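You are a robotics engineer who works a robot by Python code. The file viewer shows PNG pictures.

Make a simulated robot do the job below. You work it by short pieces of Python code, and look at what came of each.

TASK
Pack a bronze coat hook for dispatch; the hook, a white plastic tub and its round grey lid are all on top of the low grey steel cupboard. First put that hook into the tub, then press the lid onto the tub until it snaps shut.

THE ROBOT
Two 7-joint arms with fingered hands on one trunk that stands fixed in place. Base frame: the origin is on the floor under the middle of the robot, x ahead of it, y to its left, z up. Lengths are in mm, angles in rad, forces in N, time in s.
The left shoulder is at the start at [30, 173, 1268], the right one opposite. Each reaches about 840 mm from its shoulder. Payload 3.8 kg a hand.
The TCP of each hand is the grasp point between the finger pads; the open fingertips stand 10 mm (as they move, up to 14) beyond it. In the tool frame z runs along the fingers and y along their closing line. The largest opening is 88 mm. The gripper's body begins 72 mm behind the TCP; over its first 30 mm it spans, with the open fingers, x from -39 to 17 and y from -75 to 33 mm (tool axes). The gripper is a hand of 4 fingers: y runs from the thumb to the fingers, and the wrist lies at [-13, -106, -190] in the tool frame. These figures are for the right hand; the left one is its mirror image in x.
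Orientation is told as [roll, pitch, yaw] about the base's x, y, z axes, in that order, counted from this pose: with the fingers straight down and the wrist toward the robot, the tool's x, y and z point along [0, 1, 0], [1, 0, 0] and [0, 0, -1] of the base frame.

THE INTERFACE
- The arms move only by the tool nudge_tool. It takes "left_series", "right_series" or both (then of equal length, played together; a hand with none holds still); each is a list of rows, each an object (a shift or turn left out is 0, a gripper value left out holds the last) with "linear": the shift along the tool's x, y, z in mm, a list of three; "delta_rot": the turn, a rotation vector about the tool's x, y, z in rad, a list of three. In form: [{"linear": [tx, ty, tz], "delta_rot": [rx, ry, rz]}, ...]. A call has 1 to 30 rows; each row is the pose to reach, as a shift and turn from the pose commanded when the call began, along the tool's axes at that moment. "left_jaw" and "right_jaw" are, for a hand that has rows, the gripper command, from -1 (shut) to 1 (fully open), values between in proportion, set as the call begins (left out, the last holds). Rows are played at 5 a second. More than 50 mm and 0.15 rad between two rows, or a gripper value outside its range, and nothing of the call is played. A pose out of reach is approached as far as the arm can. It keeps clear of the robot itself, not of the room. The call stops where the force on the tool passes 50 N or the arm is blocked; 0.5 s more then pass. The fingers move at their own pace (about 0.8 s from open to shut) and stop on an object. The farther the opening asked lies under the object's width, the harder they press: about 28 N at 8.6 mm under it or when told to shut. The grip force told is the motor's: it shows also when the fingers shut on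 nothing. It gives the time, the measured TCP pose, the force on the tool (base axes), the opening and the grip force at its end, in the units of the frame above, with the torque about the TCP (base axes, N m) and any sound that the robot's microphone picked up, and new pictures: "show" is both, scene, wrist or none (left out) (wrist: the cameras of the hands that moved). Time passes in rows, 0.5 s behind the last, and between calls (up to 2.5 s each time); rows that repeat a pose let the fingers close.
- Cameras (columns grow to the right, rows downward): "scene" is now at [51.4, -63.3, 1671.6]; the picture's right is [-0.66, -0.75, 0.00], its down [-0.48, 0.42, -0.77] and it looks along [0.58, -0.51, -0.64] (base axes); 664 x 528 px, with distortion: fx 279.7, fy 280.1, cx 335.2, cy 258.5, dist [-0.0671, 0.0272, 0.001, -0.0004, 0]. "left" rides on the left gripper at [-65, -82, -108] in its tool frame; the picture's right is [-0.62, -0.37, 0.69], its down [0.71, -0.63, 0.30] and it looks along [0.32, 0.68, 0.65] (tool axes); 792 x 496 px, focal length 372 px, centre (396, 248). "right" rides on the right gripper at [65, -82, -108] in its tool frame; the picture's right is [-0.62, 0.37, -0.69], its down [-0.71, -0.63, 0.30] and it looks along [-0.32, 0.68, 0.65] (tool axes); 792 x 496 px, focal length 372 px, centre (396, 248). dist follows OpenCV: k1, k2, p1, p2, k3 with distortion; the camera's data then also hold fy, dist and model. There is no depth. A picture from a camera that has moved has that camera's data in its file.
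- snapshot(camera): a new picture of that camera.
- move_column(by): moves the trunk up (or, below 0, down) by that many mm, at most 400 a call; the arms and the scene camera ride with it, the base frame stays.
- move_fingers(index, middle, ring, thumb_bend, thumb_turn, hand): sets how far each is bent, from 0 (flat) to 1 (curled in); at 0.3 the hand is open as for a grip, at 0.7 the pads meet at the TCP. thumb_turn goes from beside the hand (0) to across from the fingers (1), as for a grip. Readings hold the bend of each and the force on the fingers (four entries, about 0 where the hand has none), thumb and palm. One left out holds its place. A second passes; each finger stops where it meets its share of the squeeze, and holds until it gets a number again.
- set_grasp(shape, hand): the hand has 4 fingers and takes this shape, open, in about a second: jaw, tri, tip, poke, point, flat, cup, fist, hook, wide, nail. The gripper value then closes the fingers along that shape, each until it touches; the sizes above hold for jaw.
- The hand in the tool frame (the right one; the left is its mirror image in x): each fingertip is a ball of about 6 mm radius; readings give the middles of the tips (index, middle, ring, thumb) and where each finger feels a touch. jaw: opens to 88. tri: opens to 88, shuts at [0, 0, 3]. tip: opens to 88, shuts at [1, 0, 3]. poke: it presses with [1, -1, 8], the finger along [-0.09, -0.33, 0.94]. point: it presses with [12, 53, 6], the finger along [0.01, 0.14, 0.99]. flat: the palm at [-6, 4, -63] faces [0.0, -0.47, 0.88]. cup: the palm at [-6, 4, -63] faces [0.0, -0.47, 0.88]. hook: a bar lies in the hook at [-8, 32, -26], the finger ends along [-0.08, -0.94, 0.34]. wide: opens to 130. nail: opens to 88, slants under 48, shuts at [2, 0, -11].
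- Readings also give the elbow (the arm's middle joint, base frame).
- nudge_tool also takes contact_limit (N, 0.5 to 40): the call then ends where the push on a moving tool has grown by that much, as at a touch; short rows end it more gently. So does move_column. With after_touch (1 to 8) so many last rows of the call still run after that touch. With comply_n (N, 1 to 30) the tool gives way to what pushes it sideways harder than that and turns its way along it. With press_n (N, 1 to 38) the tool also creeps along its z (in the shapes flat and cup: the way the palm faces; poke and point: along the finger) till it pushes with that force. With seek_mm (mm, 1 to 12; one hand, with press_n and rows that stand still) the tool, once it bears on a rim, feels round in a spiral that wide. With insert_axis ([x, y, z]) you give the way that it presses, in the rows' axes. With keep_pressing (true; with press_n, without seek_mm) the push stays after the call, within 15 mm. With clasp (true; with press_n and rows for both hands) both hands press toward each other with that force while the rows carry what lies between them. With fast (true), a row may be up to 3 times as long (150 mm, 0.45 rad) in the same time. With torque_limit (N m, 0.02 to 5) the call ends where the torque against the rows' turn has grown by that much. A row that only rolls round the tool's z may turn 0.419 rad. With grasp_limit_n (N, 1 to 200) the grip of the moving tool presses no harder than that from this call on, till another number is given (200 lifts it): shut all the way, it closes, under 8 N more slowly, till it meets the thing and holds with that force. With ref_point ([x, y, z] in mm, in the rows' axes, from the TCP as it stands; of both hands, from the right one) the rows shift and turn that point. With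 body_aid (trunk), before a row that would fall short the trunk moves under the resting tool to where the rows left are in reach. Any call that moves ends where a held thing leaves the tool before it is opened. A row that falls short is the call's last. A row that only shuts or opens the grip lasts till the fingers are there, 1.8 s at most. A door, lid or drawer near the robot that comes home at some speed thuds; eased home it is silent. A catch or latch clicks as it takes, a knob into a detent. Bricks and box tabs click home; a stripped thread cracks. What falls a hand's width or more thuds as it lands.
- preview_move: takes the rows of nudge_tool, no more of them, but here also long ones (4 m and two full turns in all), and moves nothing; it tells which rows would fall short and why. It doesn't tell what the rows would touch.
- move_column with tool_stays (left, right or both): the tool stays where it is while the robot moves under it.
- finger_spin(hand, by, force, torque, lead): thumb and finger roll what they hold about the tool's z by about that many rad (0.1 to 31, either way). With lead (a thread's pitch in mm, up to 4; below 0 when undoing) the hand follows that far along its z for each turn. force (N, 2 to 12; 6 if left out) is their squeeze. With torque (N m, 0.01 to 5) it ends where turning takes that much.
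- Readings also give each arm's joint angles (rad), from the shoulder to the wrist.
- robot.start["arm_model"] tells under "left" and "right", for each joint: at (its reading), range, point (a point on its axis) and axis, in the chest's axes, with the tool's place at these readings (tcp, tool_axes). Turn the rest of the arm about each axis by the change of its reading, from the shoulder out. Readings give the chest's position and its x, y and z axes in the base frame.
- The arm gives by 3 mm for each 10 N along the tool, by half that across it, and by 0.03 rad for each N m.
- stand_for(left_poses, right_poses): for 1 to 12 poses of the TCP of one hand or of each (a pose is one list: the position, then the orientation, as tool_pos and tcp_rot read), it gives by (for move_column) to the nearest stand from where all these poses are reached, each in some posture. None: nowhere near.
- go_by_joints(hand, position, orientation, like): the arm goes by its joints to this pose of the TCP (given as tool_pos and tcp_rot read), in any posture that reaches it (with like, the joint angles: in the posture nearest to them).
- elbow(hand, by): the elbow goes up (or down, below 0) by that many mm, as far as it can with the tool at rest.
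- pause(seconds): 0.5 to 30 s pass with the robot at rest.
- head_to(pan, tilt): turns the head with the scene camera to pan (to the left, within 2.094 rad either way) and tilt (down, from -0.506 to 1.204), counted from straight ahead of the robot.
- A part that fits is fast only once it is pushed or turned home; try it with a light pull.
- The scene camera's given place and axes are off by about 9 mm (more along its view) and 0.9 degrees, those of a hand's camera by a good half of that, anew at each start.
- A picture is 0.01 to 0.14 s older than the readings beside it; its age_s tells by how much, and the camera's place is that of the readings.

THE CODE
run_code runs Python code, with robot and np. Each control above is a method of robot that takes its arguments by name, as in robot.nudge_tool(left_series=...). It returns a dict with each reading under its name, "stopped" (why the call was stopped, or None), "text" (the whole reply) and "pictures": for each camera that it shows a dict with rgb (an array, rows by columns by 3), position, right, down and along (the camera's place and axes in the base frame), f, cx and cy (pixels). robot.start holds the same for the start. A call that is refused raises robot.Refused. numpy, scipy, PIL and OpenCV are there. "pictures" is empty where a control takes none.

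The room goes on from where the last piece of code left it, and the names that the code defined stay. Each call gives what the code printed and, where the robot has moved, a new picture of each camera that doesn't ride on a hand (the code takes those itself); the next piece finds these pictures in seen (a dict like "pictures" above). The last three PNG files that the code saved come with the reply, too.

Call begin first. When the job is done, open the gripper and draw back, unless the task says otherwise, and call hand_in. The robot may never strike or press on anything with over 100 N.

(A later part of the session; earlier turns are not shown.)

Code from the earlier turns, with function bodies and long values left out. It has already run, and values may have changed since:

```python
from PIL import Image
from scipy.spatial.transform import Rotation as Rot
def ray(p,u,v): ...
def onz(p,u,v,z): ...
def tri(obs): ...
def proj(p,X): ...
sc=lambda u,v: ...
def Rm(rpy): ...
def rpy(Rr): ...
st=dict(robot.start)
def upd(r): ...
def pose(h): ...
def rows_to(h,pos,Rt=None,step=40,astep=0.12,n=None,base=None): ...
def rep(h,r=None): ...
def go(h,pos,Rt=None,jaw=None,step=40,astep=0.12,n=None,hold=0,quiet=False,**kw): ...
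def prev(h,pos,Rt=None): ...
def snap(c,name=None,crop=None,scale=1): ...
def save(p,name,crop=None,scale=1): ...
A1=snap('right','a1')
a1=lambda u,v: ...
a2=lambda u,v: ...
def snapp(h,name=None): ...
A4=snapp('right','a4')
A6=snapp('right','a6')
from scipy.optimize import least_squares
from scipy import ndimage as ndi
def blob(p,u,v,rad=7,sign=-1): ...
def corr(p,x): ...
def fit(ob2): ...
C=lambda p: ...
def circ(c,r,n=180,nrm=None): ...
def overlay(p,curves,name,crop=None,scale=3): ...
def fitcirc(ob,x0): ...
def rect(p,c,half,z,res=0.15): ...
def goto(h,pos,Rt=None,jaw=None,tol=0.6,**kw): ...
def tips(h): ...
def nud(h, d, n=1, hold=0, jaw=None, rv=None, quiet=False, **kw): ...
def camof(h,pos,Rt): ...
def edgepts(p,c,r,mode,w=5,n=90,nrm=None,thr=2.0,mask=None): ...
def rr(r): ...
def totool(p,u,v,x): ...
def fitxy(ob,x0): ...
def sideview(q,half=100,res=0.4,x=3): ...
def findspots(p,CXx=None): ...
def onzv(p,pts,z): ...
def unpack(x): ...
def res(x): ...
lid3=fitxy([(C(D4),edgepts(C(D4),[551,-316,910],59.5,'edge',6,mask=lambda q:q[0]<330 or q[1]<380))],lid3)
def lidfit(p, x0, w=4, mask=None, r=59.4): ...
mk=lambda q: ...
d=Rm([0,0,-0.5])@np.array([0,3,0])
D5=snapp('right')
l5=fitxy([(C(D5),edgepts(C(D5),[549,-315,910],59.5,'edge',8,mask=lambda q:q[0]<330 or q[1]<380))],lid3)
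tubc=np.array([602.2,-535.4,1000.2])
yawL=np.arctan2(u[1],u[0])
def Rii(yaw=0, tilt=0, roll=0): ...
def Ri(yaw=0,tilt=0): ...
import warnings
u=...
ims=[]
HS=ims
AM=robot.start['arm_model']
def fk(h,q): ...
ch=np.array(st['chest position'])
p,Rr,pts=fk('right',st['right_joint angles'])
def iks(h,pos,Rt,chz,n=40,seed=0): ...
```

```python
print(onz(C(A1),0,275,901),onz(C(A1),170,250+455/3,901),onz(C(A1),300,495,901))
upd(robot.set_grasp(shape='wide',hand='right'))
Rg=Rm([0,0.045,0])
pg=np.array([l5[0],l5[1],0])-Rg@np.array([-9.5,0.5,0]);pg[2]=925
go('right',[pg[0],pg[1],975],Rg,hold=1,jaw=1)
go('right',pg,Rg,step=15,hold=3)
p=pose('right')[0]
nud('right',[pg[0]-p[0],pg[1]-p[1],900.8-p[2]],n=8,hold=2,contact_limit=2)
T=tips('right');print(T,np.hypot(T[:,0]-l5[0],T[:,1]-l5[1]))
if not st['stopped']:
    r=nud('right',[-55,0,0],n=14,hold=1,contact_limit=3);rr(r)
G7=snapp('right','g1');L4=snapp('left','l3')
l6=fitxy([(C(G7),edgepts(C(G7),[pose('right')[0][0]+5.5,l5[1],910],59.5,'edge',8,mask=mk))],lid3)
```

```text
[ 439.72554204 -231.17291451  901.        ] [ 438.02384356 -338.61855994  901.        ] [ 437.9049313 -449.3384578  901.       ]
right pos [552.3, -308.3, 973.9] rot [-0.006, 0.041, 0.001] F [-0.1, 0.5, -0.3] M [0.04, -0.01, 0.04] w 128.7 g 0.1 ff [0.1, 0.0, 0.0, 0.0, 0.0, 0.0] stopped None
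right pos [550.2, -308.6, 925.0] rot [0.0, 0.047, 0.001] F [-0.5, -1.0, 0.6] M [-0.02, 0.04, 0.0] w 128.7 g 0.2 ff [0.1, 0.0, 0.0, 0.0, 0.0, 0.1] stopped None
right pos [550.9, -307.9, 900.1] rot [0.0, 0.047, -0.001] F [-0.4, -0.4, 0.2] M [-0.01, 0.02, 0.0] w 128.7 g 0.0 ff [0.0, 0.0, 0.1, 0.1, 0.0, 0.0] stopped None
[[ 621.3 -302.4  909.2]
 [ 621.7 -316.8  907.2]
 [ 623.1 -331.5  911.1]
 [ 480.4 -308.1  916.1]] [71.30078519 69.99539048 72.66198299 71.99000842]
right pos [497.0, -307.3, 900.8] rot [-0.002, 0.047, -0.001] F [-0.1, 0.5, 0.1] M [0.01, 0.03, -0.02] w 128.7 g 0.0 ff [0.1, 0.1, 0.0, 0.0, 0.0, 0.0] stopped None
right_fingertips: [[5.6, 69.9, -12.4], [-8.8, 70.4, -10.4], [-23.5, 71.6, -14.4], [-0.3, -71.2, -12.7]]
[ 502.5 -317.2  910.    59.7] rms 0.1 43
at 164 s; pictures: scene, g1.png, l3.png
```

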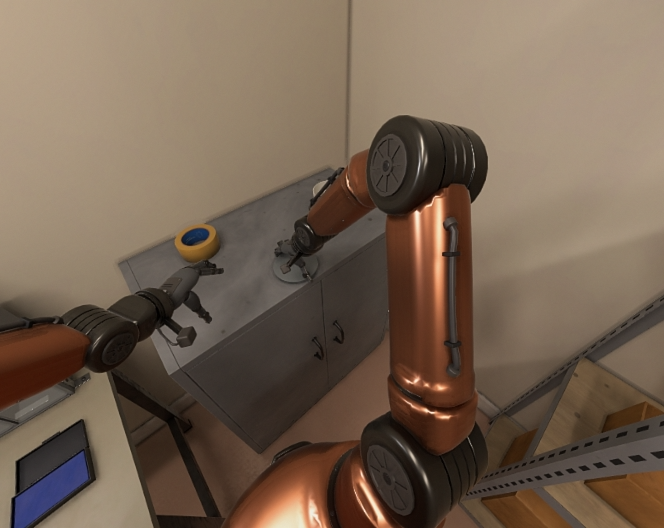

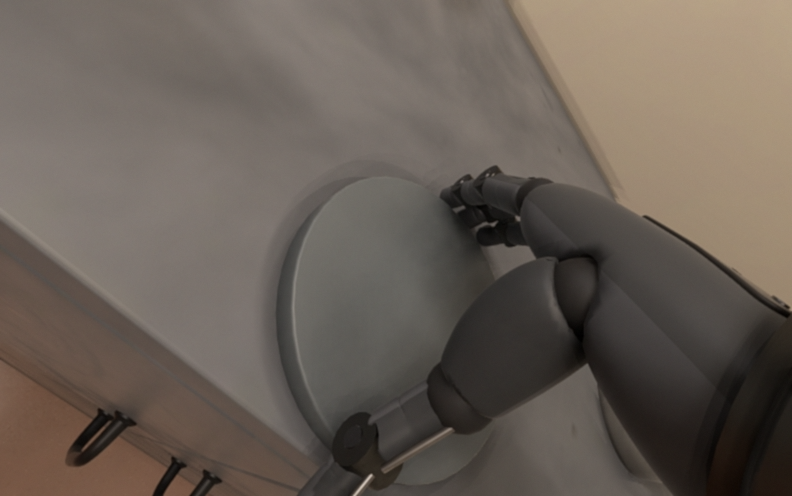

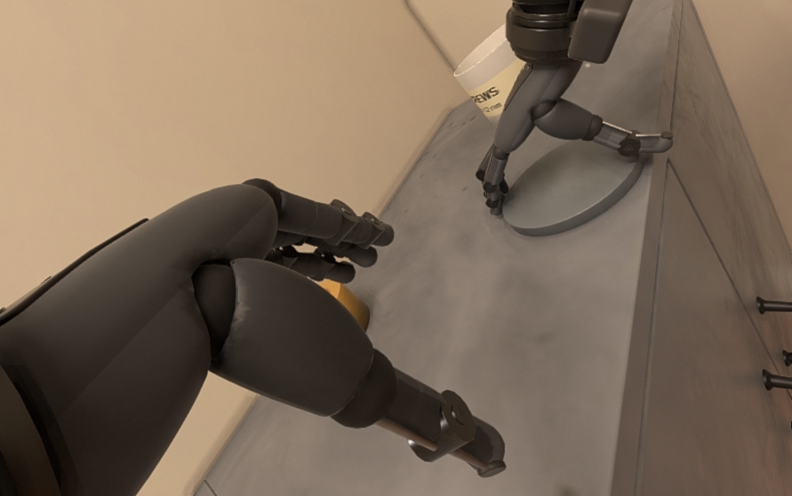

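```python
r=nud('right',[-36,0,0],n=12,hold=2,contact_limit=3)
nud('right',[4,0,0],n=1,hold=1)
nud('right',[0,0,25],n=4)
nud('right',[-10,0,70],n=4,hold=2)
D6=snapp('right','g1');L4=snapp('left','l3')
l6=fitxy([(C(D6),edgepts(C(D6),[466,-317,910],59.5,'edge',8,mask=lambda q:q[0]<330 or q[1]<380))],lid3)
```

```text
right pos [461.2, -308.3, 901.1] rot [-0.002, 0.047, 0.001] F [0.2, -0.6, -0.1] M [-0.04, -0.02, 0.0] w 128.7 g 0.0 ff [0.0, 0.1, 0.0, 0.1, 0.1, 0.0] stopped None
right pos [463.2, -306.9, 900.3] rot [0.0, 0.047, -0.001] F [0.4, -0.6, 0.3] M [-0.01, 0.0, -0.02] w 128.7 g 0.1 ff [0.0, 0.0, 0.1, 0.0, 0.1, 0.0] stopped None
right pos [464.3, -307.4, 926.0] rot [-0.002, 0.047, 0.001] F [0.0, 0.3, -0.1] M [0.0, -0.01, 0.02] w 128.7 g 0.1 ff [0.1, 0.1, 0.1, 0.1, 0.0, 0.0] stopped None
right pos [453.6, -308.7, 995.9] rot [0.0, 0.047, -0.001] F [0.5, 0.9, -1.2] M [0.01, -0.02, -0.01] w 128.7 g 0.0 ff [0.1, 0.0, 0.0, 0.1, 0.0, 0.0] stopped None
[ 466.5 -316.4  910.    58.9] rms 0.12 78
at 170 s; pictures: scene, g1.png, l3.png
```

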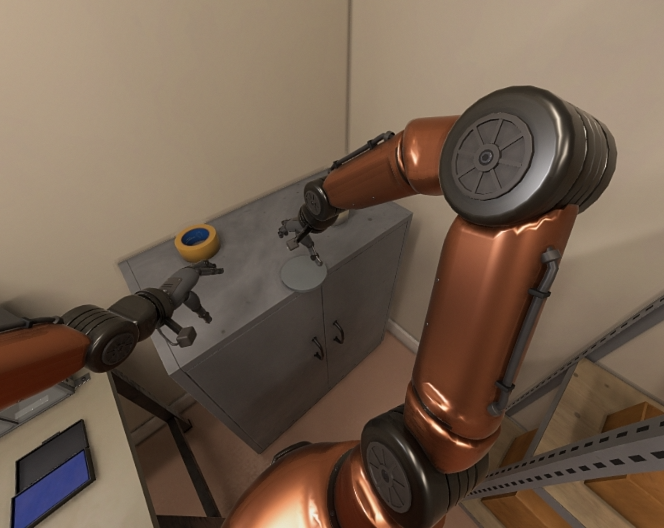

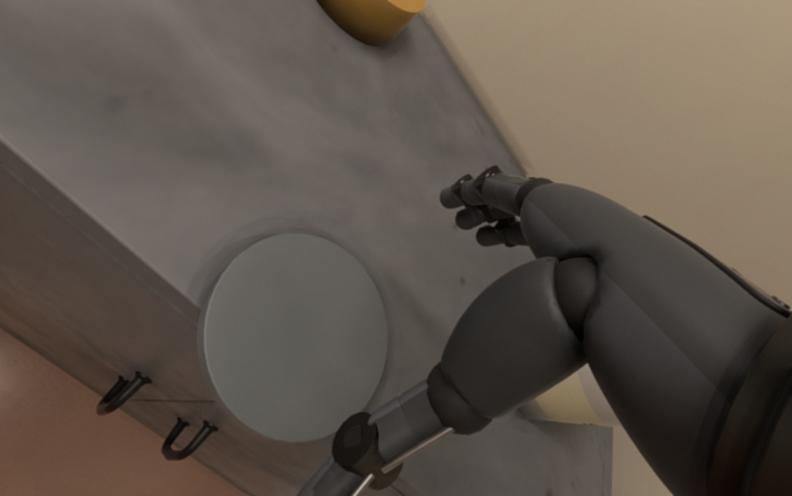

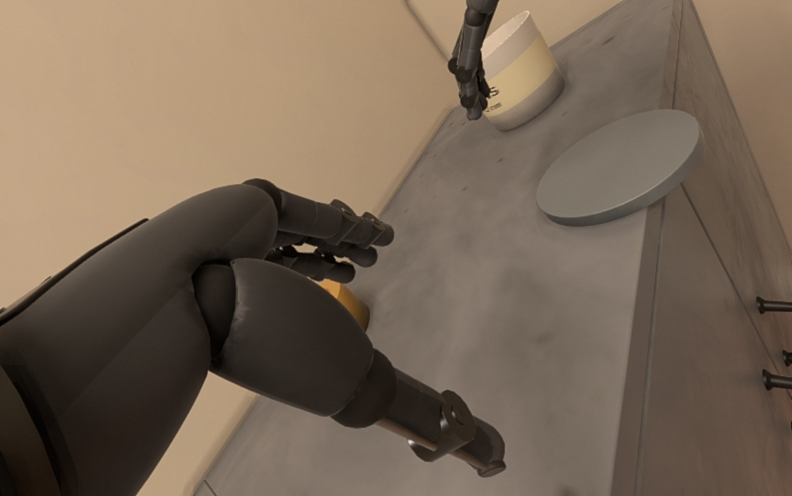

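```python
upd(robot.move_column(by=200));rep('right');rep('left');chz=st['chest position'][2]
upd(robot.set_grasp(shape='jaw',hand='right'))
q0=np.array(st['right_joint angles']);print(q0,chz)
def ik(h,pos,Rt,q0,chz,w=0.003):
    rg=np.array(AM[h]['range'])
    def res(q):
        p,Rr,_=fk(h,q);return np.concatenate([(p+[0,0,chz]-pos)/100,Rot.from_matrix(Rt.T@Rr).as_rotvec(),w*(q-q0)])
    s=least_squares(res,np.clip(q0,rg[:,0]+.06,rg[:,1]-.06),bounds=(rg[:,0]+.05,rg[:,1]-.05));return s.x,np.linalg.norm(s.fun[:6])
qg=np.array([1.3,1.17,0.43,2.21,-0.49,-0.88,2.16])
q=qg
for pos,Rt in [([375,-325,908],Rii(0)),([415,-325,908],Rii(0)),([415,-325,1030],Rii(0)),([540,-535,1030],Rii(0)),([540,-535,1008],Rii(0,0.12)),([545,-510,1008],Rii(-0.4,0.12)),([480,-400,1080],Rii(0,-0.3)),([480,-400,1080],Rii(0,0))]:
    q,e=ik('right',np.array(pos,float),Rt,q,chz);print(pos,q.round(2),round(e,4),(fk('right',q)[2][3]+[0,0,chz]).round())
for a in np.linspace(0,1,9):
    p,Rr,pts=fk('right',q0+(q-q0)*a);print(round(a,2),(p+[0,0,chz]).round(),(p+Rr@[65,-82,-108]+[0,0,chz]).round(),(pts[3]+[0,0,chz]).round())
```

```text
right pos [453.8, -307.0, 1195.1] rot [-0.002, 0.049, 0.001] F [0.6, 0.2, 0.6] M [0.0, -0.01, 0.01] w 128.7 g 0.1 ff [0.0, 0.0, 0.0, 0.0, 0.0, 0.0] stopped None
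left pos [465.7, -98.9, 1208.8] rot [-0.203, -0.404, -0.802] F [-0.3, 0.6, 0.9] M [-0.02, -0.01, -0.01] w 87.5 g 0.0 ff [0.0, 0.0, 0.0, 0.1, 0.0, 0.1] stopped None
[ 0.307  0.122  0.035  2.051 -0.408  0.319 -0.038] 1255.9
[375, -325, 908] [ 1.36  1.17  0.4   2.3  -0.56 -0.94  2.14] 0.0 [ 106. -488. 1243.]
[415, -325, 908] [ 1.28  1.18  0.44  2.22 -0.46 -0.89  2.15] 0.0 [ 134. -480. 1245.]
[415, -325, 1030] [ 1.27  0.78  0.59  2.48 -0.27 -0.83  2.23] 0.0 [ 121. -461. 1374.]
[540, -535, 1030] [ 1.39  1.01  0.85  1.57 -0.32  0.01  2.16] 0.0 [ 106. -485. 1305.]
[540, -535, 1008] [ 1.5   1.21  1.01  1.54 -0.44 -0.02  2.06] 0.0 [  82. -493. 1242.]
[545, -510, 1008] [ 1.31  1.12  0.84  1.77  0.04 -0.67  1.98] 0.0 [ 134. -480. 1272.]
[480, -400, 1080] [ 0.91  0.45  0.36  2.11  0.34 -0.09  2.04] 0.0 [ 144. -387. 1472.]
[480, -400, 1080] [ 1.4   0.69  0.83  2.2  -0.13 -0.41  2.18] 0.0 [  94. -456. 1402.]
0.0 [ 454. -308. 1196.] [ 377. -243. 1308.] [ 101. -302. 1545.]
0.12 [ 463. -298. 1167.] [ 402. -242. 1293.] [ 119. -314. 1534.]
0.25 [ 471. -292. 1143.] [ 424. -252. 1280.] [ 132. -331. 1520.]
0.38 [ 480. -292. 1123.] [ 442. -275. 1268.] [ 141. -351. 1504.]
0.5 [ 487. -298. 1108.] [ 451. -308. 1254.] [ 144. -372. 1485.]
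0.62 [ 493. -312. 1098.] [ 449. -348. 1237.] [ 141. -395. 1465.]
0.75 [ 494. -335. 1090.] [ 435. -392. 1216.] [ 131. -417. 1444.]
0.88 [ 491. -365. 1084.] [ 408. -432. 1190.] [ 116. -438. 1423.]
1.0 [ 480. -400. 1080.] [ 372. -465. 1162.] [  94. -456. 1402.]
at 174 s; pictures: scene
```

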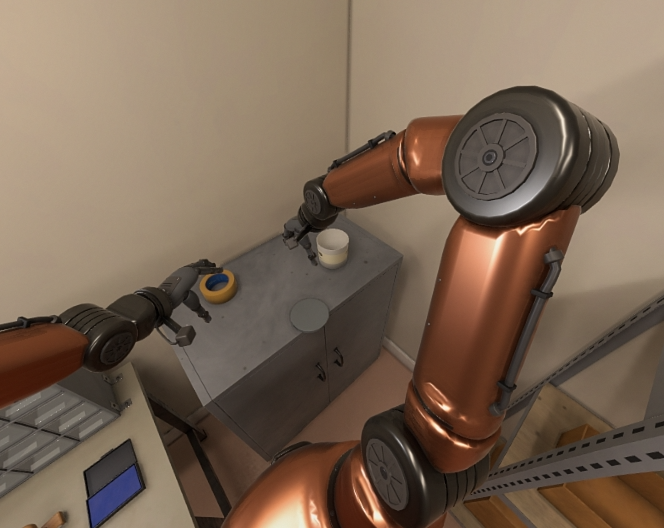

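```python
r=upd(robot.go_by_joints(hand='right',position=[480,-400,1090],orientation=[float(v) for v in rpy(Rii(0,-0.1))],like=[float(v) for v in q]))
rep('right');print(st['right_joint angles'],st['right_elbow'],pose('right')[1].round(3))
for j in (0,-0.4,-0.7):
    nud('right',[0,0,0],hold=4,jaw=j,quiet=True);print(j,st['right_width'],st['right_fingertips'])
snapp('right','g1');
prev('right',[370,-326,1000],Rii(0))
prev('left',[400,-150,930],Rm([0,-0.4,-1.3]))
```

```text
right pos [481.2, -399.8, 1090.4] rot [-0.007, 1.47, 3.133] F [-0.2, 0.3, 0.0] M [0.0, 0.01, -0.01] w 80.2 g 0.2 ff [0.0, 0.0, 0.1, 0.1, 0.0, 0.1] stopped None
[1.311, 0.583, 0.764, 2.189, 0.044, -0.311, 2.136] [103.0, -436.0, 1437.4] [[-0.002 -0.101  0.995]
 [-1.     0.001 -0.002]
 [-0.001 -0.995 -0.101]]
0 43.6 [[5.3, 27.1, 3.6], [-9.2, 28.4, 4.2], [-22.8, 28.8, -0.4], [0.6, -28.4, 3.1]]
-0.4 26.6 [[4.3, 19.0, 2.7], [-9.5, 19.5, 4.4], [-23.2, 20.1, 0.3], [-0.1, -19.6, 1.8]]
-0.7 12.0 [[4.3, 12.1, 2.9], [-9.1, 12.0, 3.1], [-22.7, 12.5, -0.1], [0.5, -11.5, 2.5]]
every row is in reach
right fingertips at the last pose, as now bent (base frame): [[373.0, -331.0, 988.0], [372.0, -317.0, 988.0], [369.0, -303.0, 987.0], [371.0, -326.0, 1011.0]]
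every row is in reach
left fingertips at the last pose, as now bent (base frame): [[407.0, -196.0, 947.0], [421.0, -193.0, 947.0], [434.0, -189.0, 950.0], [388.0, -106.0, 910.0]]
at 185 s; pictures: scene, g1.png
```

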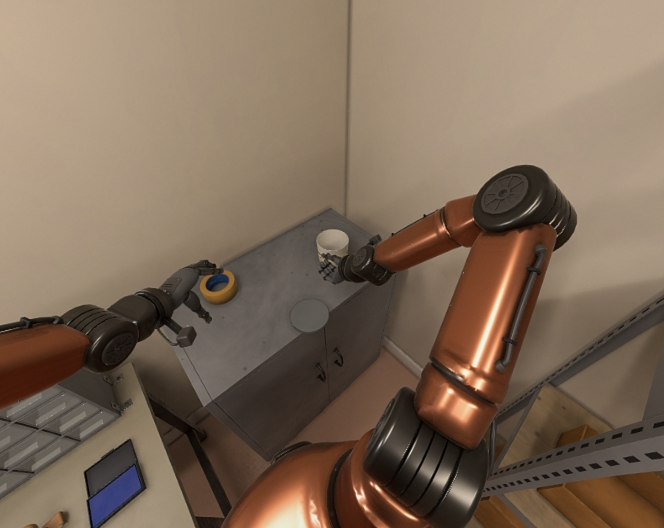

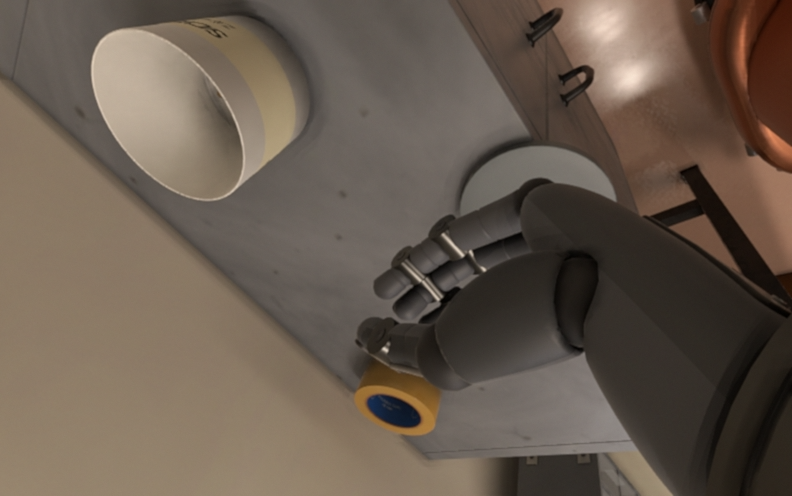

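```python
print('desk corner',tri([(HS[1],215,385),(HS[2],324,406)]),tri([(HS[1],165,220),(HS[2],414,272)]))
go('right',[365,-326,1010],Rii(0),jaw=0,step=30)
go('right',[365,-326,907],Rii(0),step=20,hold=2,contact_limit=4)
print(st['right_joint angles'],st['right_elbow'],st['chest position']);print(tips('right'))
for pos,e in [([370,-130,925],[0,-0.8,-1.1])]:
    cm=camof('left',pos,Rm(e));print(pos,e,cm['position'].round(),proj(cm,[[420,-316,905],[607,-539,1001]]).round())
    prev('left',pos,Rm(e))
G8=snapp('right','g1')
```

```text
desk corner (array([190.4, 178.8, 791.5]), [6.8, 6.8]) (array([672.8, 175.9, 787.3]), [5.8, 5.8])
right pos [364.2, -325.6, 1010.5] rot [1.709, 1.569, -1.438] F [0.3, -0.6, 0.7] M [-0.02, -0.01, 0.02] w 44.2 g 0.0 ff [0.1, 0.0, 0.0, 0.0, 0.0, 0.0] stopped None
right pos [363.7, -327.0, 903.7] rot [0.865, 1.57, -2.271] F [-0.5, 0.3, 0.1] M [0.01, 0.01, 0.0] w 44.2 g 0.1 ff [0.1, 0.0, 0.0, 0.1, 0.1, 0.1] stopped None
[1.534, 1.248, 0.503, 2.293, -0.56, -0.848, 1.977] [55.2, -492.0, 1222.0] [-0.5, -0.5, 1260.4]
[[ 367.7 -331.8  875.8]
 [ 366.7 -318.7  875.5]
 [ 363.2 -303.7  875.7]
 [ 366.9 -327.4  933.2]]
[370, -130, 925] [0, -0.8, -1.1] [251. -40. 941.] [[502. 212.]
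 [423. 179.]]
every row is in reach
left fingertips at the last pose, as now bent (base frame): [[382.0, -164.0, 959.0], [395.0, -159.0, 959.0], [406.0, -151.0, 961.0], [355.0, -100.0, 888.0]]
at 192 s; pictures: scene, g1.png
```

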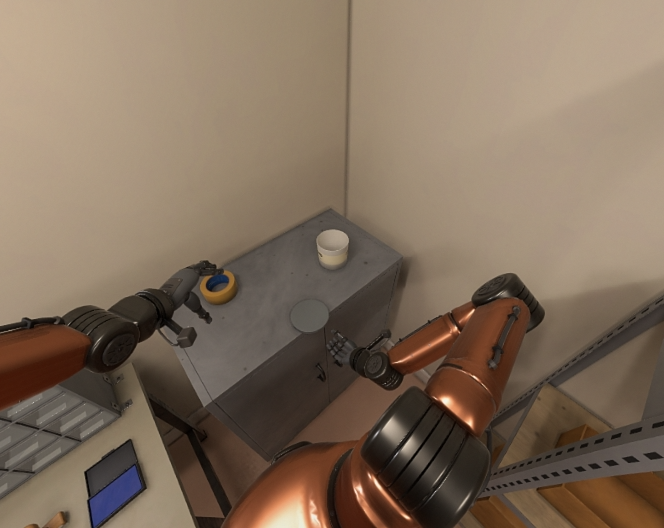

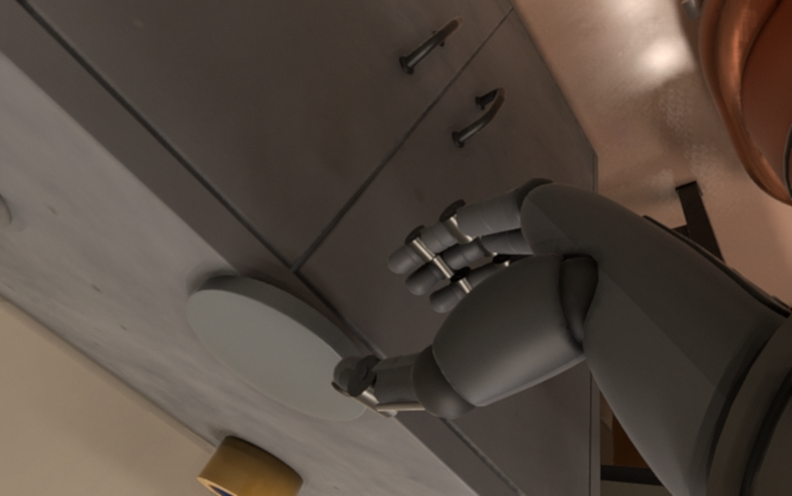

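```python
go('left',[350,-120,1050],Rm([0,-0.7,-1.15]),step=30,astep=0.1)
go('left',[350,-130,870],Rm([0,-0.8,-1.15]),step=25,hold=2,contact_limit=5)
print(st['left_elbow'],st['chest position']);rep('right')
L5=snapp('left','l3');print(L5['position'])
save(L5,'l3c',(430,110,650,290),4.5)
```

```text
left pos [350.3, -120.0, 1049.3] rot [0.0, -0.7, -1.147] F [-0.1, -0.2, 0.4] M [-0.02, -0.04, 0.03] w 87.5 g 0.0 ff [0.0, 0.1, 0.1, 0.1, 0.0, 0.0] stopped None
left pos [349.9, -129.8, 869.9] rot [0.0, -0.795, -1.159] F [0.8, -0.4, 0.1] M [0.0, 0.01, 0.01] w 87.5 g 0.1 ff [0.0, 0.0, 0.0, 0.0, 0.1, 0.0] stopped None
[347.3, 151.7, 1207.7] [-0.4, -0.6, 1260.4]
right pos [363.9, -326.9, 903.6] rot [0.589, 1.571, -2.551] F [-0.9, -0.3, -1.5] M [-0.01, 0.02, 0.01] w 44.2 g 0.0 ff [0.0, 0.0, 0.0, 0.0, 0.0, 0.0] stopped None
[233.9 -33.3 888.3]
at 201 s; pictures: scene, l3.png, l3c.png
```

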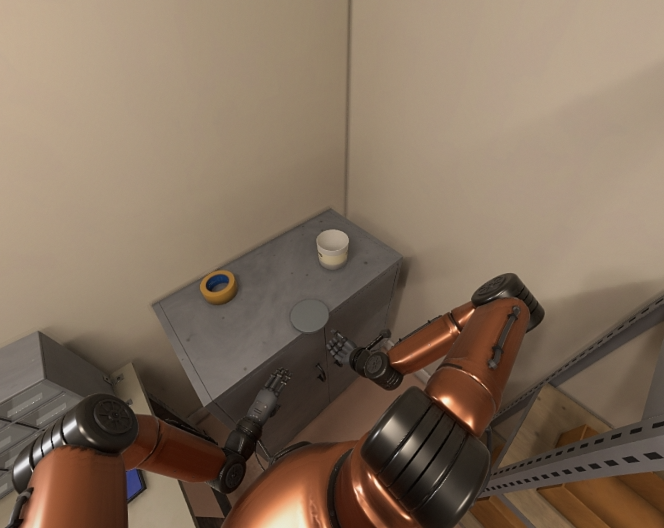

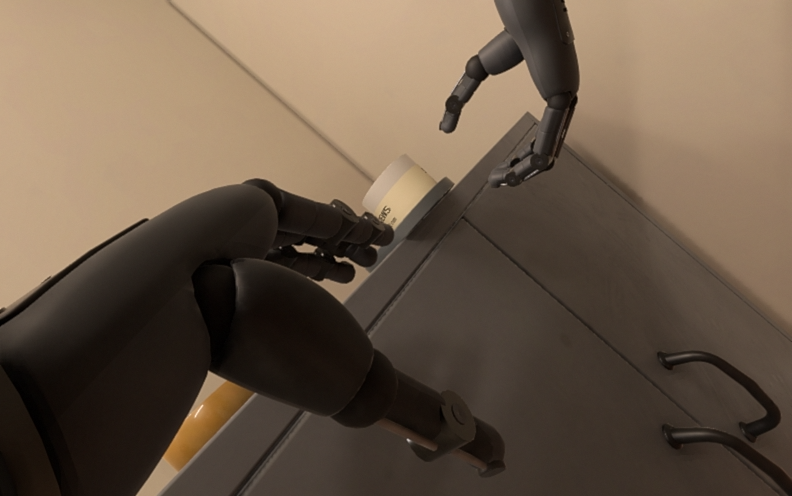

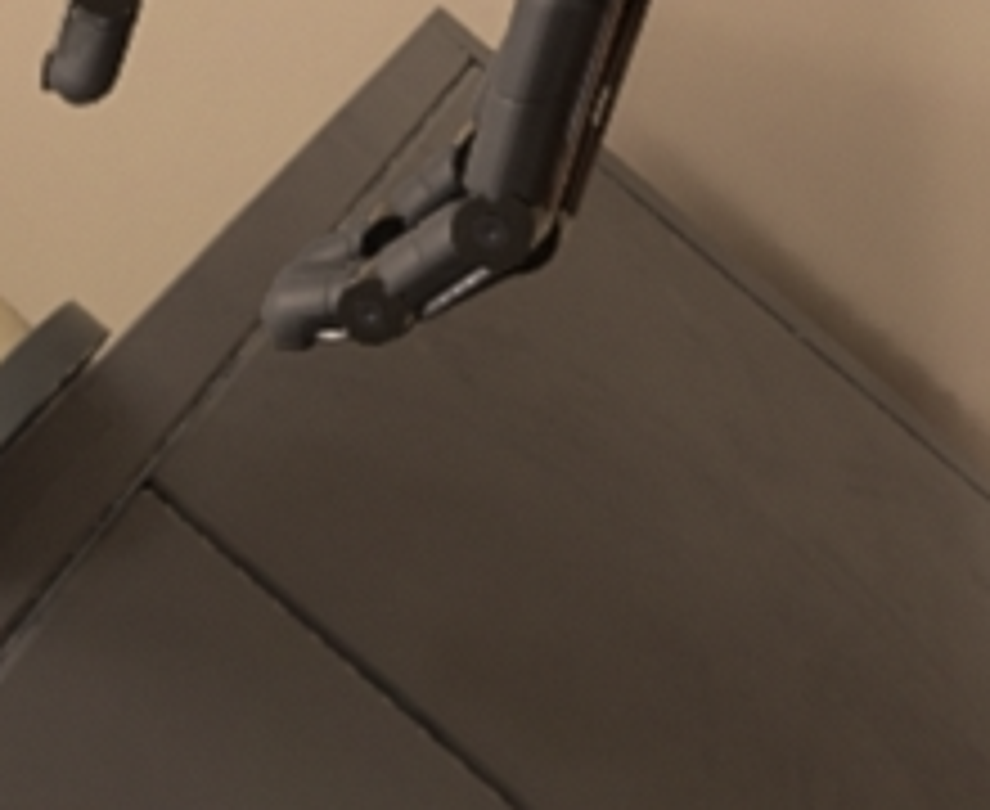

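```python
upd(robot.set_grasp(shape='tri',hand='right'))
nud('right',[0,0,0],hold=5,jaw=-0.2,quiet=True);print(st['right_width'],st['right_fingertips'])
tg=np.array([395,-316.5,909.5]);p=pose('right')[0]
nud('right',tg-p,n=4,hold=2,contact_limit=3)
tg=np.array([418,-316.5,909.5]);p=pose('right')[0]
nud('right',tg-p,n=6,hold=3,contact_limit=2)
print(tips('right'))
G8=snapp('right','g1');L5=snapp('left');save(L5,'l3c',(370,90,590,270),4.5)
```

```text
35.0 [[7.5, 23.2, 2.8], [-7.0, 24.3, 3.0], [-20.8, -5.8, -45.7], [-0.5, -24.2, 3.1]]
right pos [394.7, -315.2, 912.0] rot [0.887, 1.57, -2.251] F [-0.1, 0.7, -0.2] M [0.02, -0.04, 0.02] w 35.0 g 0.0 ff [0.1, 0.0, 0.0, 0.1, 0.1, 0.1] stopped None
right pos [418.4, -316.7, 910.1] rot [0.508, 1.572, -2.632] F [-0.1, 0.2, 0.8] M [0.0, 0.01, 0.01] w 35.0 g 0.1 ff [0.0, 0.1, 0.0, 0.1, 0.0, 0.0] stopped None
[[ 421.2 -324.2  886.9]
 [ 421.4 -309.7  885.8]
 [ 372.7 -296.   915.9]
 [ 421.5 -316.2  934.3]]
at 208 s; pictures: scene, g1.png, l3c.png
```

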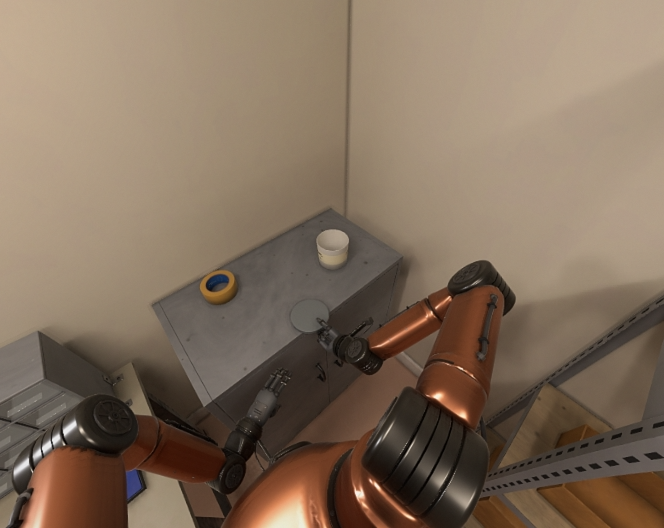

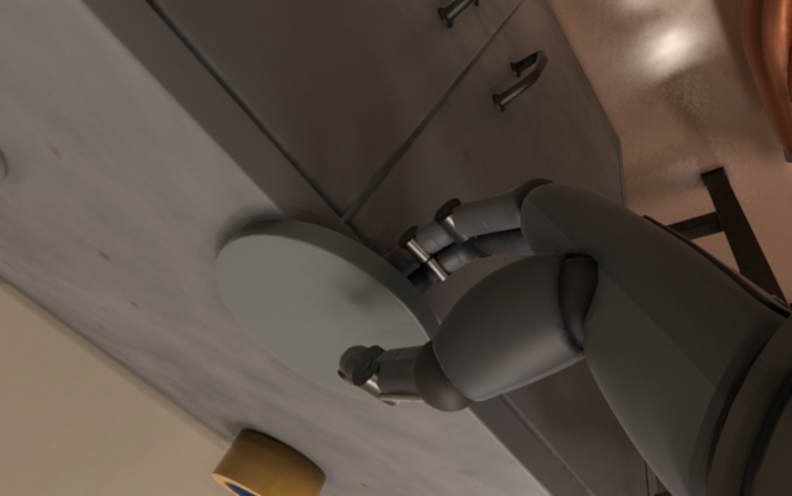

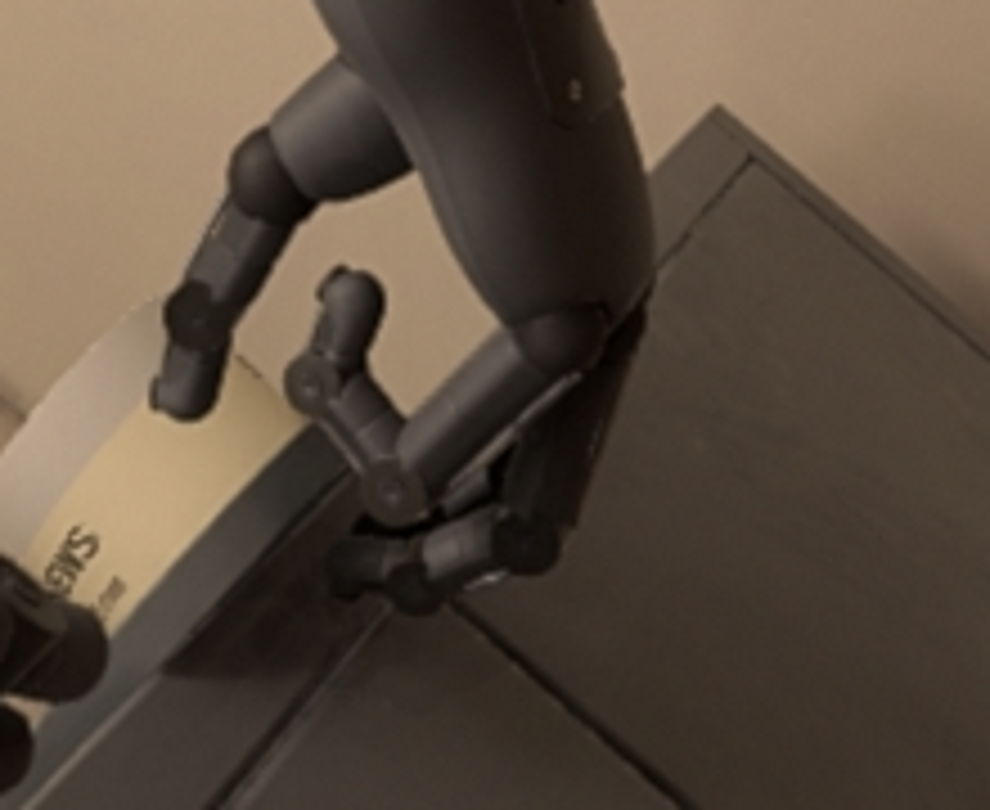

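```python
r=nud('right',[0,0,0],hold=4,jaw=-0.7,grasp_limit_n=7);rr(r)
L5=snapp('left');save(L5,'l2c',(370,90,590,270),4.5)
r=nud('right',[0,0,0],hold=8,jaw=-1,grasp_limit_n=7);rr(r)
r=nud('right',[0,0,0],hold=4,jaw=-1,grasp_limit_n=11);rr(r)
print(tips('right'))
G8=snapp('right','g1');L5=snapp('left');save(L5,'l3c',(370,90,590,270),4.5)
```

```text
right pos [418.3, -316.6, 910.2] rot [0.493, 1.569, -2.647] F [-0.2, -0.2, 0.5] M [-0.01, 0.03, 0.02] w 13.3 g 0.2 ff [0.1, 0.0, 0.0, 0.1, 0.1, 0.0] stopped None
right_mean force: [0.21, -0.02, 0.05]
right_fingertips: [[8.1, 12.1, 2.6], [-7.2, 12.1, 3.0], [-20.8, -5.8, -45.7], [0.6, -13.5, 1.7]]
right pos [418.2, -316.6, 910.3] rot [-2.78, 1.57, 0.366] F [-0.3, 0.4, 0.4] M [0.03, -0.04, 0.02] w 0.0 g 7.1 ff [4.6, 2.0, 0.0, 0.1, 6.9, 0.1] stopped None
right_mean force: [-0.04, 0.04, 0.37]
right_fingertips: [[8.3, 4.8, 3.5], [-7.9, 3.9, 2.5], [-20.3, -3.8, -55.1], [-0.4, -8.3, 2.7]]
right_touch: [[9.5, 7.1, -8.5], [-8.5, 0.5, 3.1], -, [-0.1, -4.2, 2.7]]
right pos [418.3, -316.6, 910.4] rot [-2.799, 1.57, 0.348] F [0.1, -0.4, -0.2] M [0.06, -0.09, -0.02] w 0.0 g 11.3 ff [7.1, 3.6, 0.1, 0.0, 11.5, 0.0] stopped None
right_mean force: [0.02, -0.03, 0.66]
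right_fingertips: [[8.3, 4.8, 3.5], [-6.8, 4.1, 3.2], [-20.3, -3.8, -55.1], [1.0, -6.8, 2.0]]
right_touch: [[8.9, 7.4, -9.4], [-7.5, 0.5, 2.5], -, [0.0, -2.8, 1.9]]
[[ 421.8 -324.9  905.6]
 [ 421.5 -309.8  906.3]
 [ 363.1 -296.6  914.2]
 [ 420.3 -317.6  917.2]]
at 214 s; pictures: scene, l2c.png, g1.png, l3c.png
```

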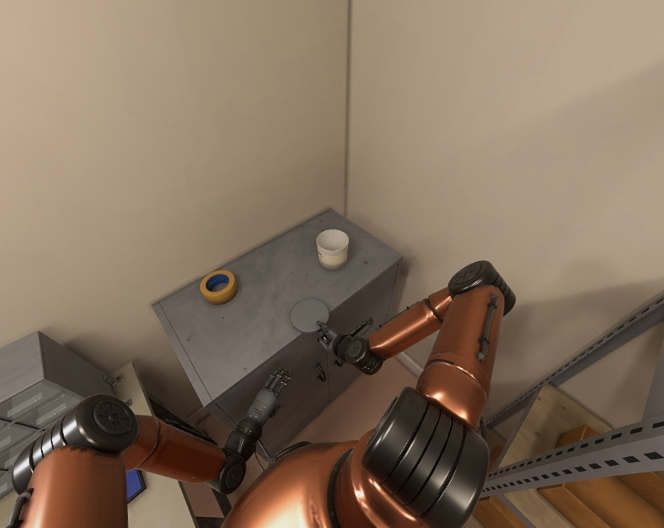

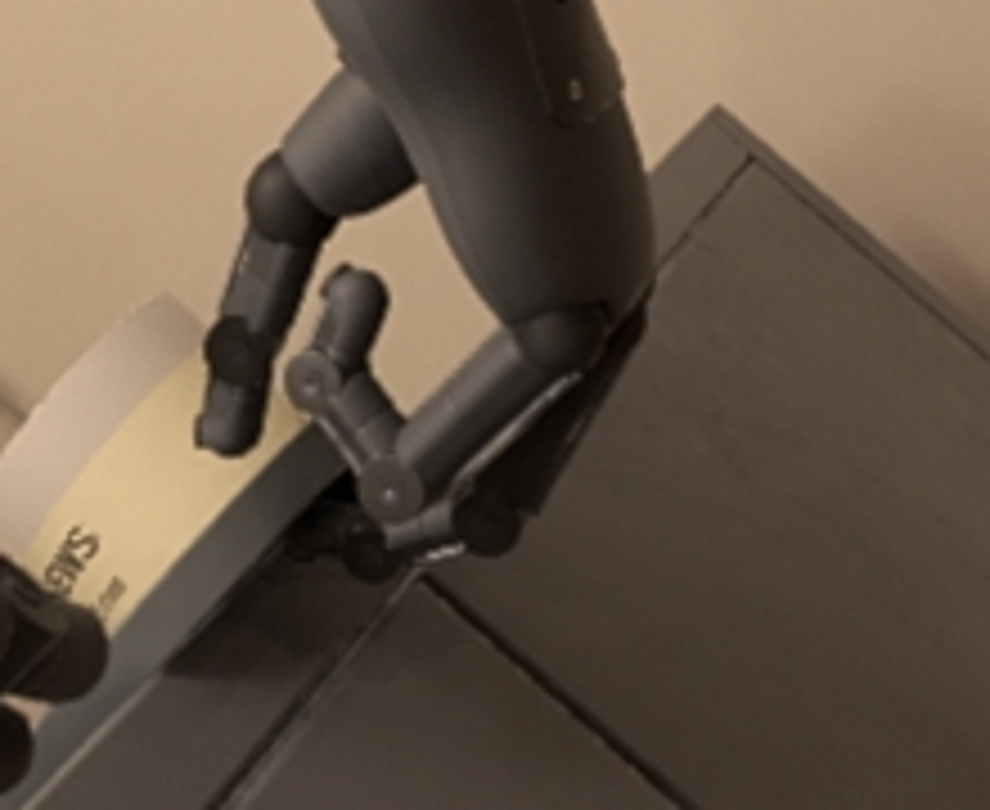

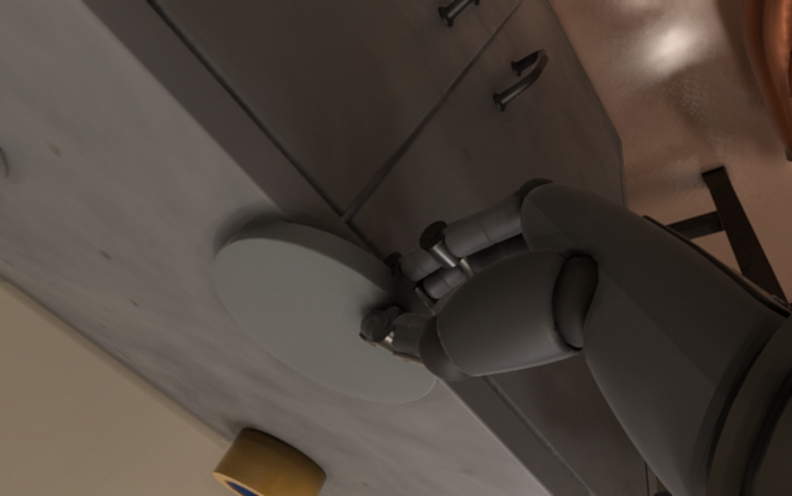

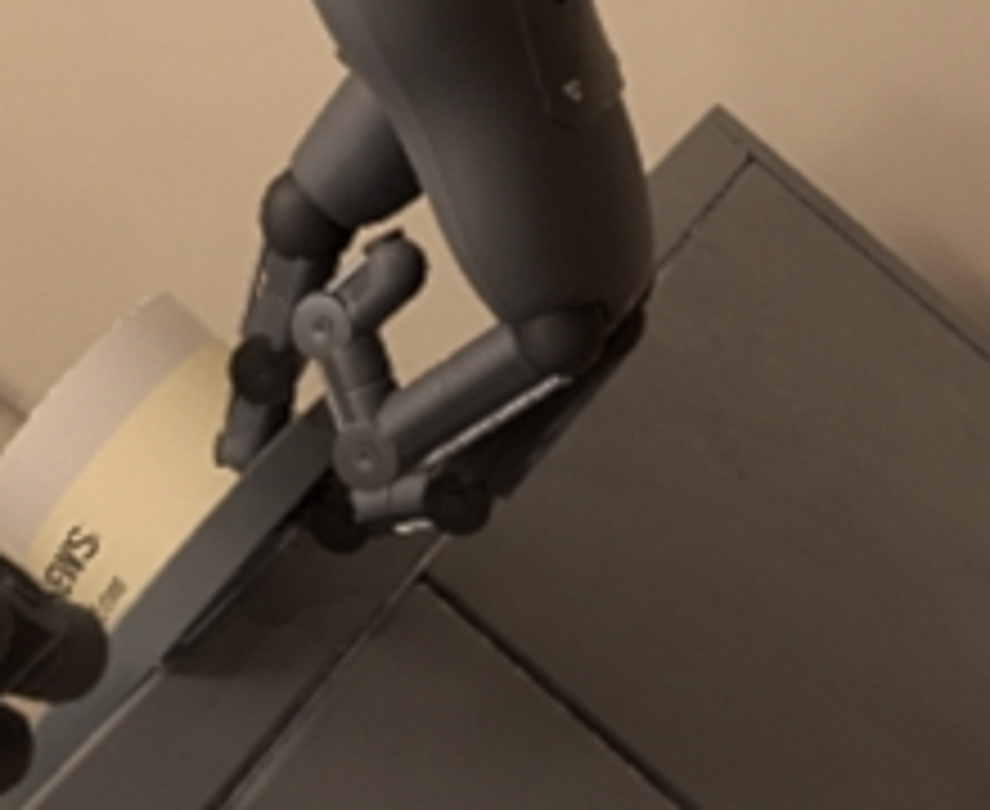

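```python
r=nud('right',[0,0,15],n=6,hold=1);rr(r)
L5=snapp('left');save(L5,'l2c',(340,60,560,280),4)
r=nud('right',[0,0,35],n=6,hold=0);
r=nud('right',[25,0,0],n=4,hold=2);rr(r)
H1=snapp('right')
r=upd(robot.pause(seconds=8));rep('right');rr(r)
H2=snapp('right','g1');L5=snapp('left');save(L5,'l3c',(300,40,520,260),4)
print(np.abs(H2['rgb'].astype(float)-H1['rgb'])[200:420,190:440].mean())
```

```text
right pos [419.2, -317.6, 924.5] rot [0.467, 1.569, -2.67] F [0.8, -0.2, -0.1] M [-0.01, -0.02, 0.03] w 0.0 g 11.1 ff [5.3, 4.8, 0.1, 0.1, 10.3, 0.0] stopped None
right_fingertips: [[7.3, 3.8, 3.2], [-6.8, 4.1, 3.2], [-20.3, -3.8, -55.1], [1.0, -6.8, 2.0]]
right_touch: [[7.2, 0.4, 3.4], [-6.3, 0.7, 3.6], -, [0.0, -3.5, 2.0]]
right pos [417.8, -316.5, 959.4] rot [0.138, 1.57, -2.998] F [0.0, -0.1, -0.4] M [0.01, 0.05, 0.01] w 0.0 g 11.4 ff [5.4, 4.8, 0.1, 0.1, 10.3, 0.0] stopped None
right pos [444.2, -317.3, 959.0] rot [0.049, 1.569, -3.087] F [-0.1, 0.0, 0.2] M [0.02, 0.0, 0.0] w 0.0 g 11.0 ff [5.3, 4.9, 0.0, 0.1, 10.3, 0.0] stopped None
right_mean force: [0.0, -0.21, -0.12]
right_fingertips: [[7.3, 3.8, 3.2], [-6.8, 4.1, 3.2], [-20.3, -3.8, -55.1], [1.0, -6.8, 2.0]]
right_touch: [[7.5, -0.1, 3.9], [-6.9, 1.0, 2.9], -, [0.9, -2.7, 2.1]]
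right pos [444.3, -317.3, 959.1] rot [0.346, 1.57, -2.788] F [0.0, -0.9, 0.1] M [-0.04, 0.03, -0.01] w 0.0 g 11.0 ff [5.7, 4.4, 0.1, 0.0, 10.2, 0.0] stopped None
right_mean force: [-0.03, 0.03, -0.17]
right_fingertips: [[7.3, 3.8, 3.2], [-7.5, 4.8, 3.2], [-20.3, -3.8, -55.1], [1.0, -6.8, 2.0]]
right_touch: [[7.8, -0.1, 3.9], [-8.2, 0.7, 4.4], -, [1.4, -2.9, 2.5]]
6.406145454545454
at 227 s; pictures: scene, l2c.png, g1.png, l3c.png
```

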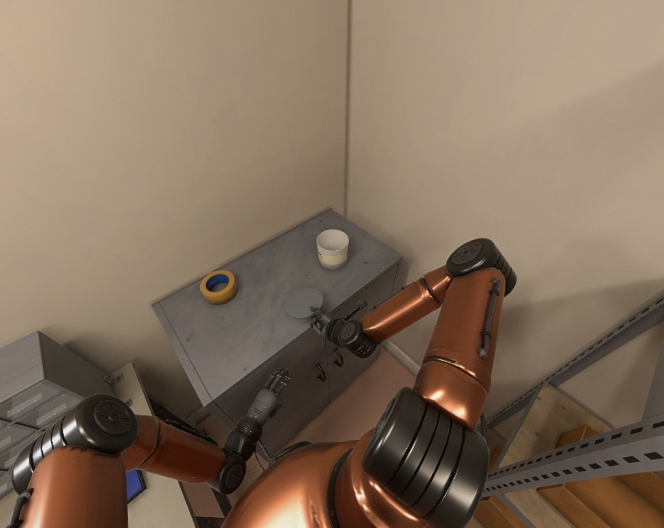

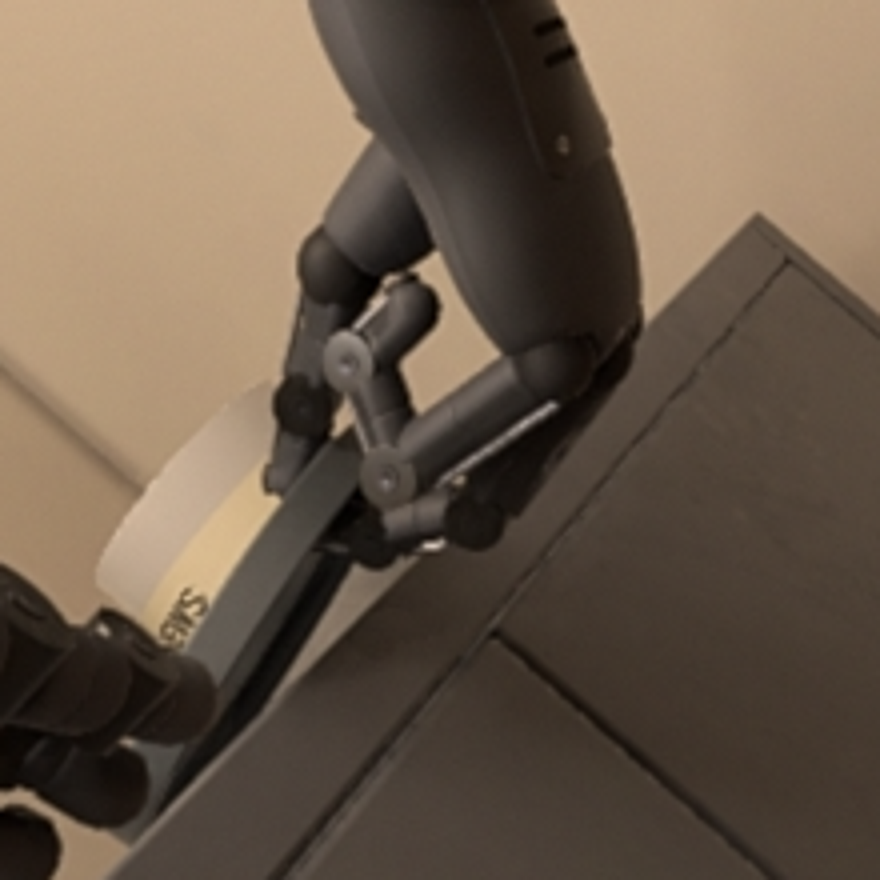

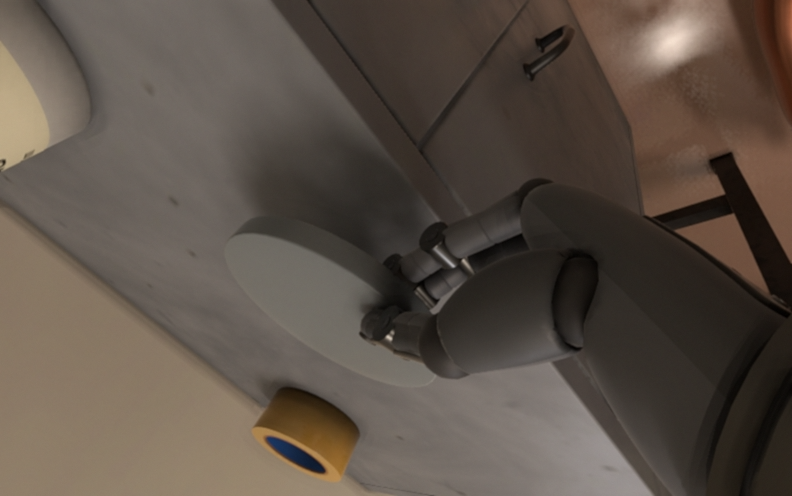

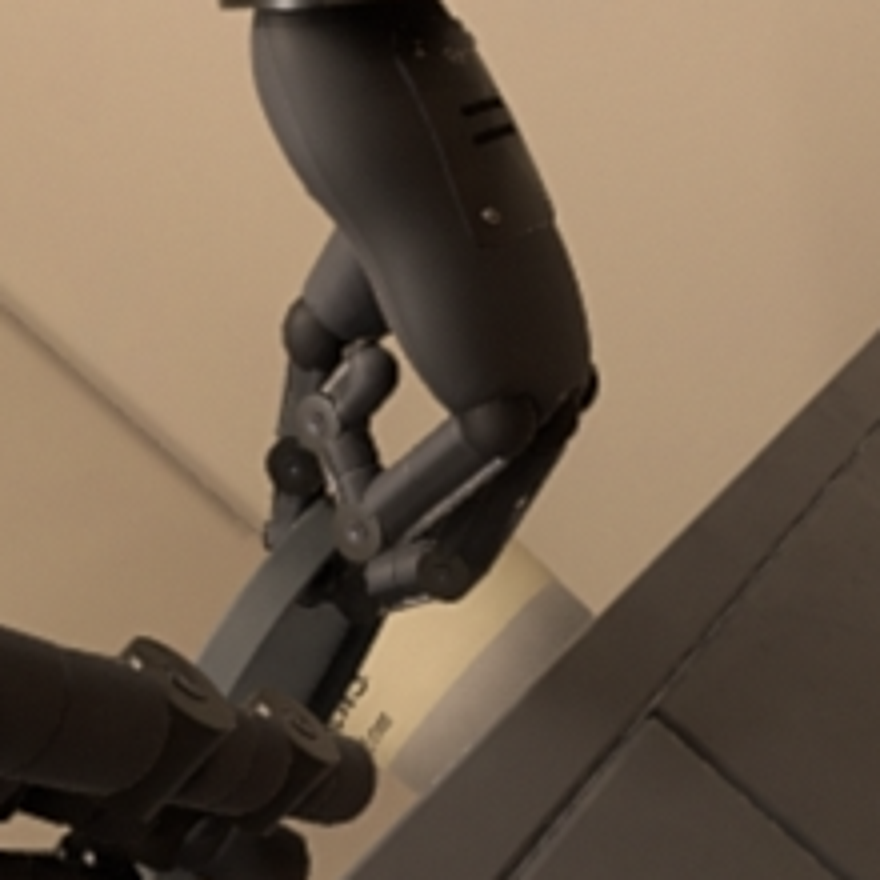

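```python
def enh(p,crop,scale,lo=40,hi=130):
    g=ndi.gaussian_filter(p['rgb'].astype(float),(0.6,0.6,0));g=np.clip((g-lo)/(hi-lo)*255,0,255).astype(np.uint8)
    return np.array(Image.fromarray(g).crop(crop).resize((int((crop[2]-crop[0])*scale),int((crop[3]-crop[1])*scale)),Image.BICUBIC))
save(enh(H1,(210,200,460,400),4),'h1');save(enh(H2,(210,200,460,400),4),'h2')
```

```text
at 227 s; pictures: h1.png, h2.png
```

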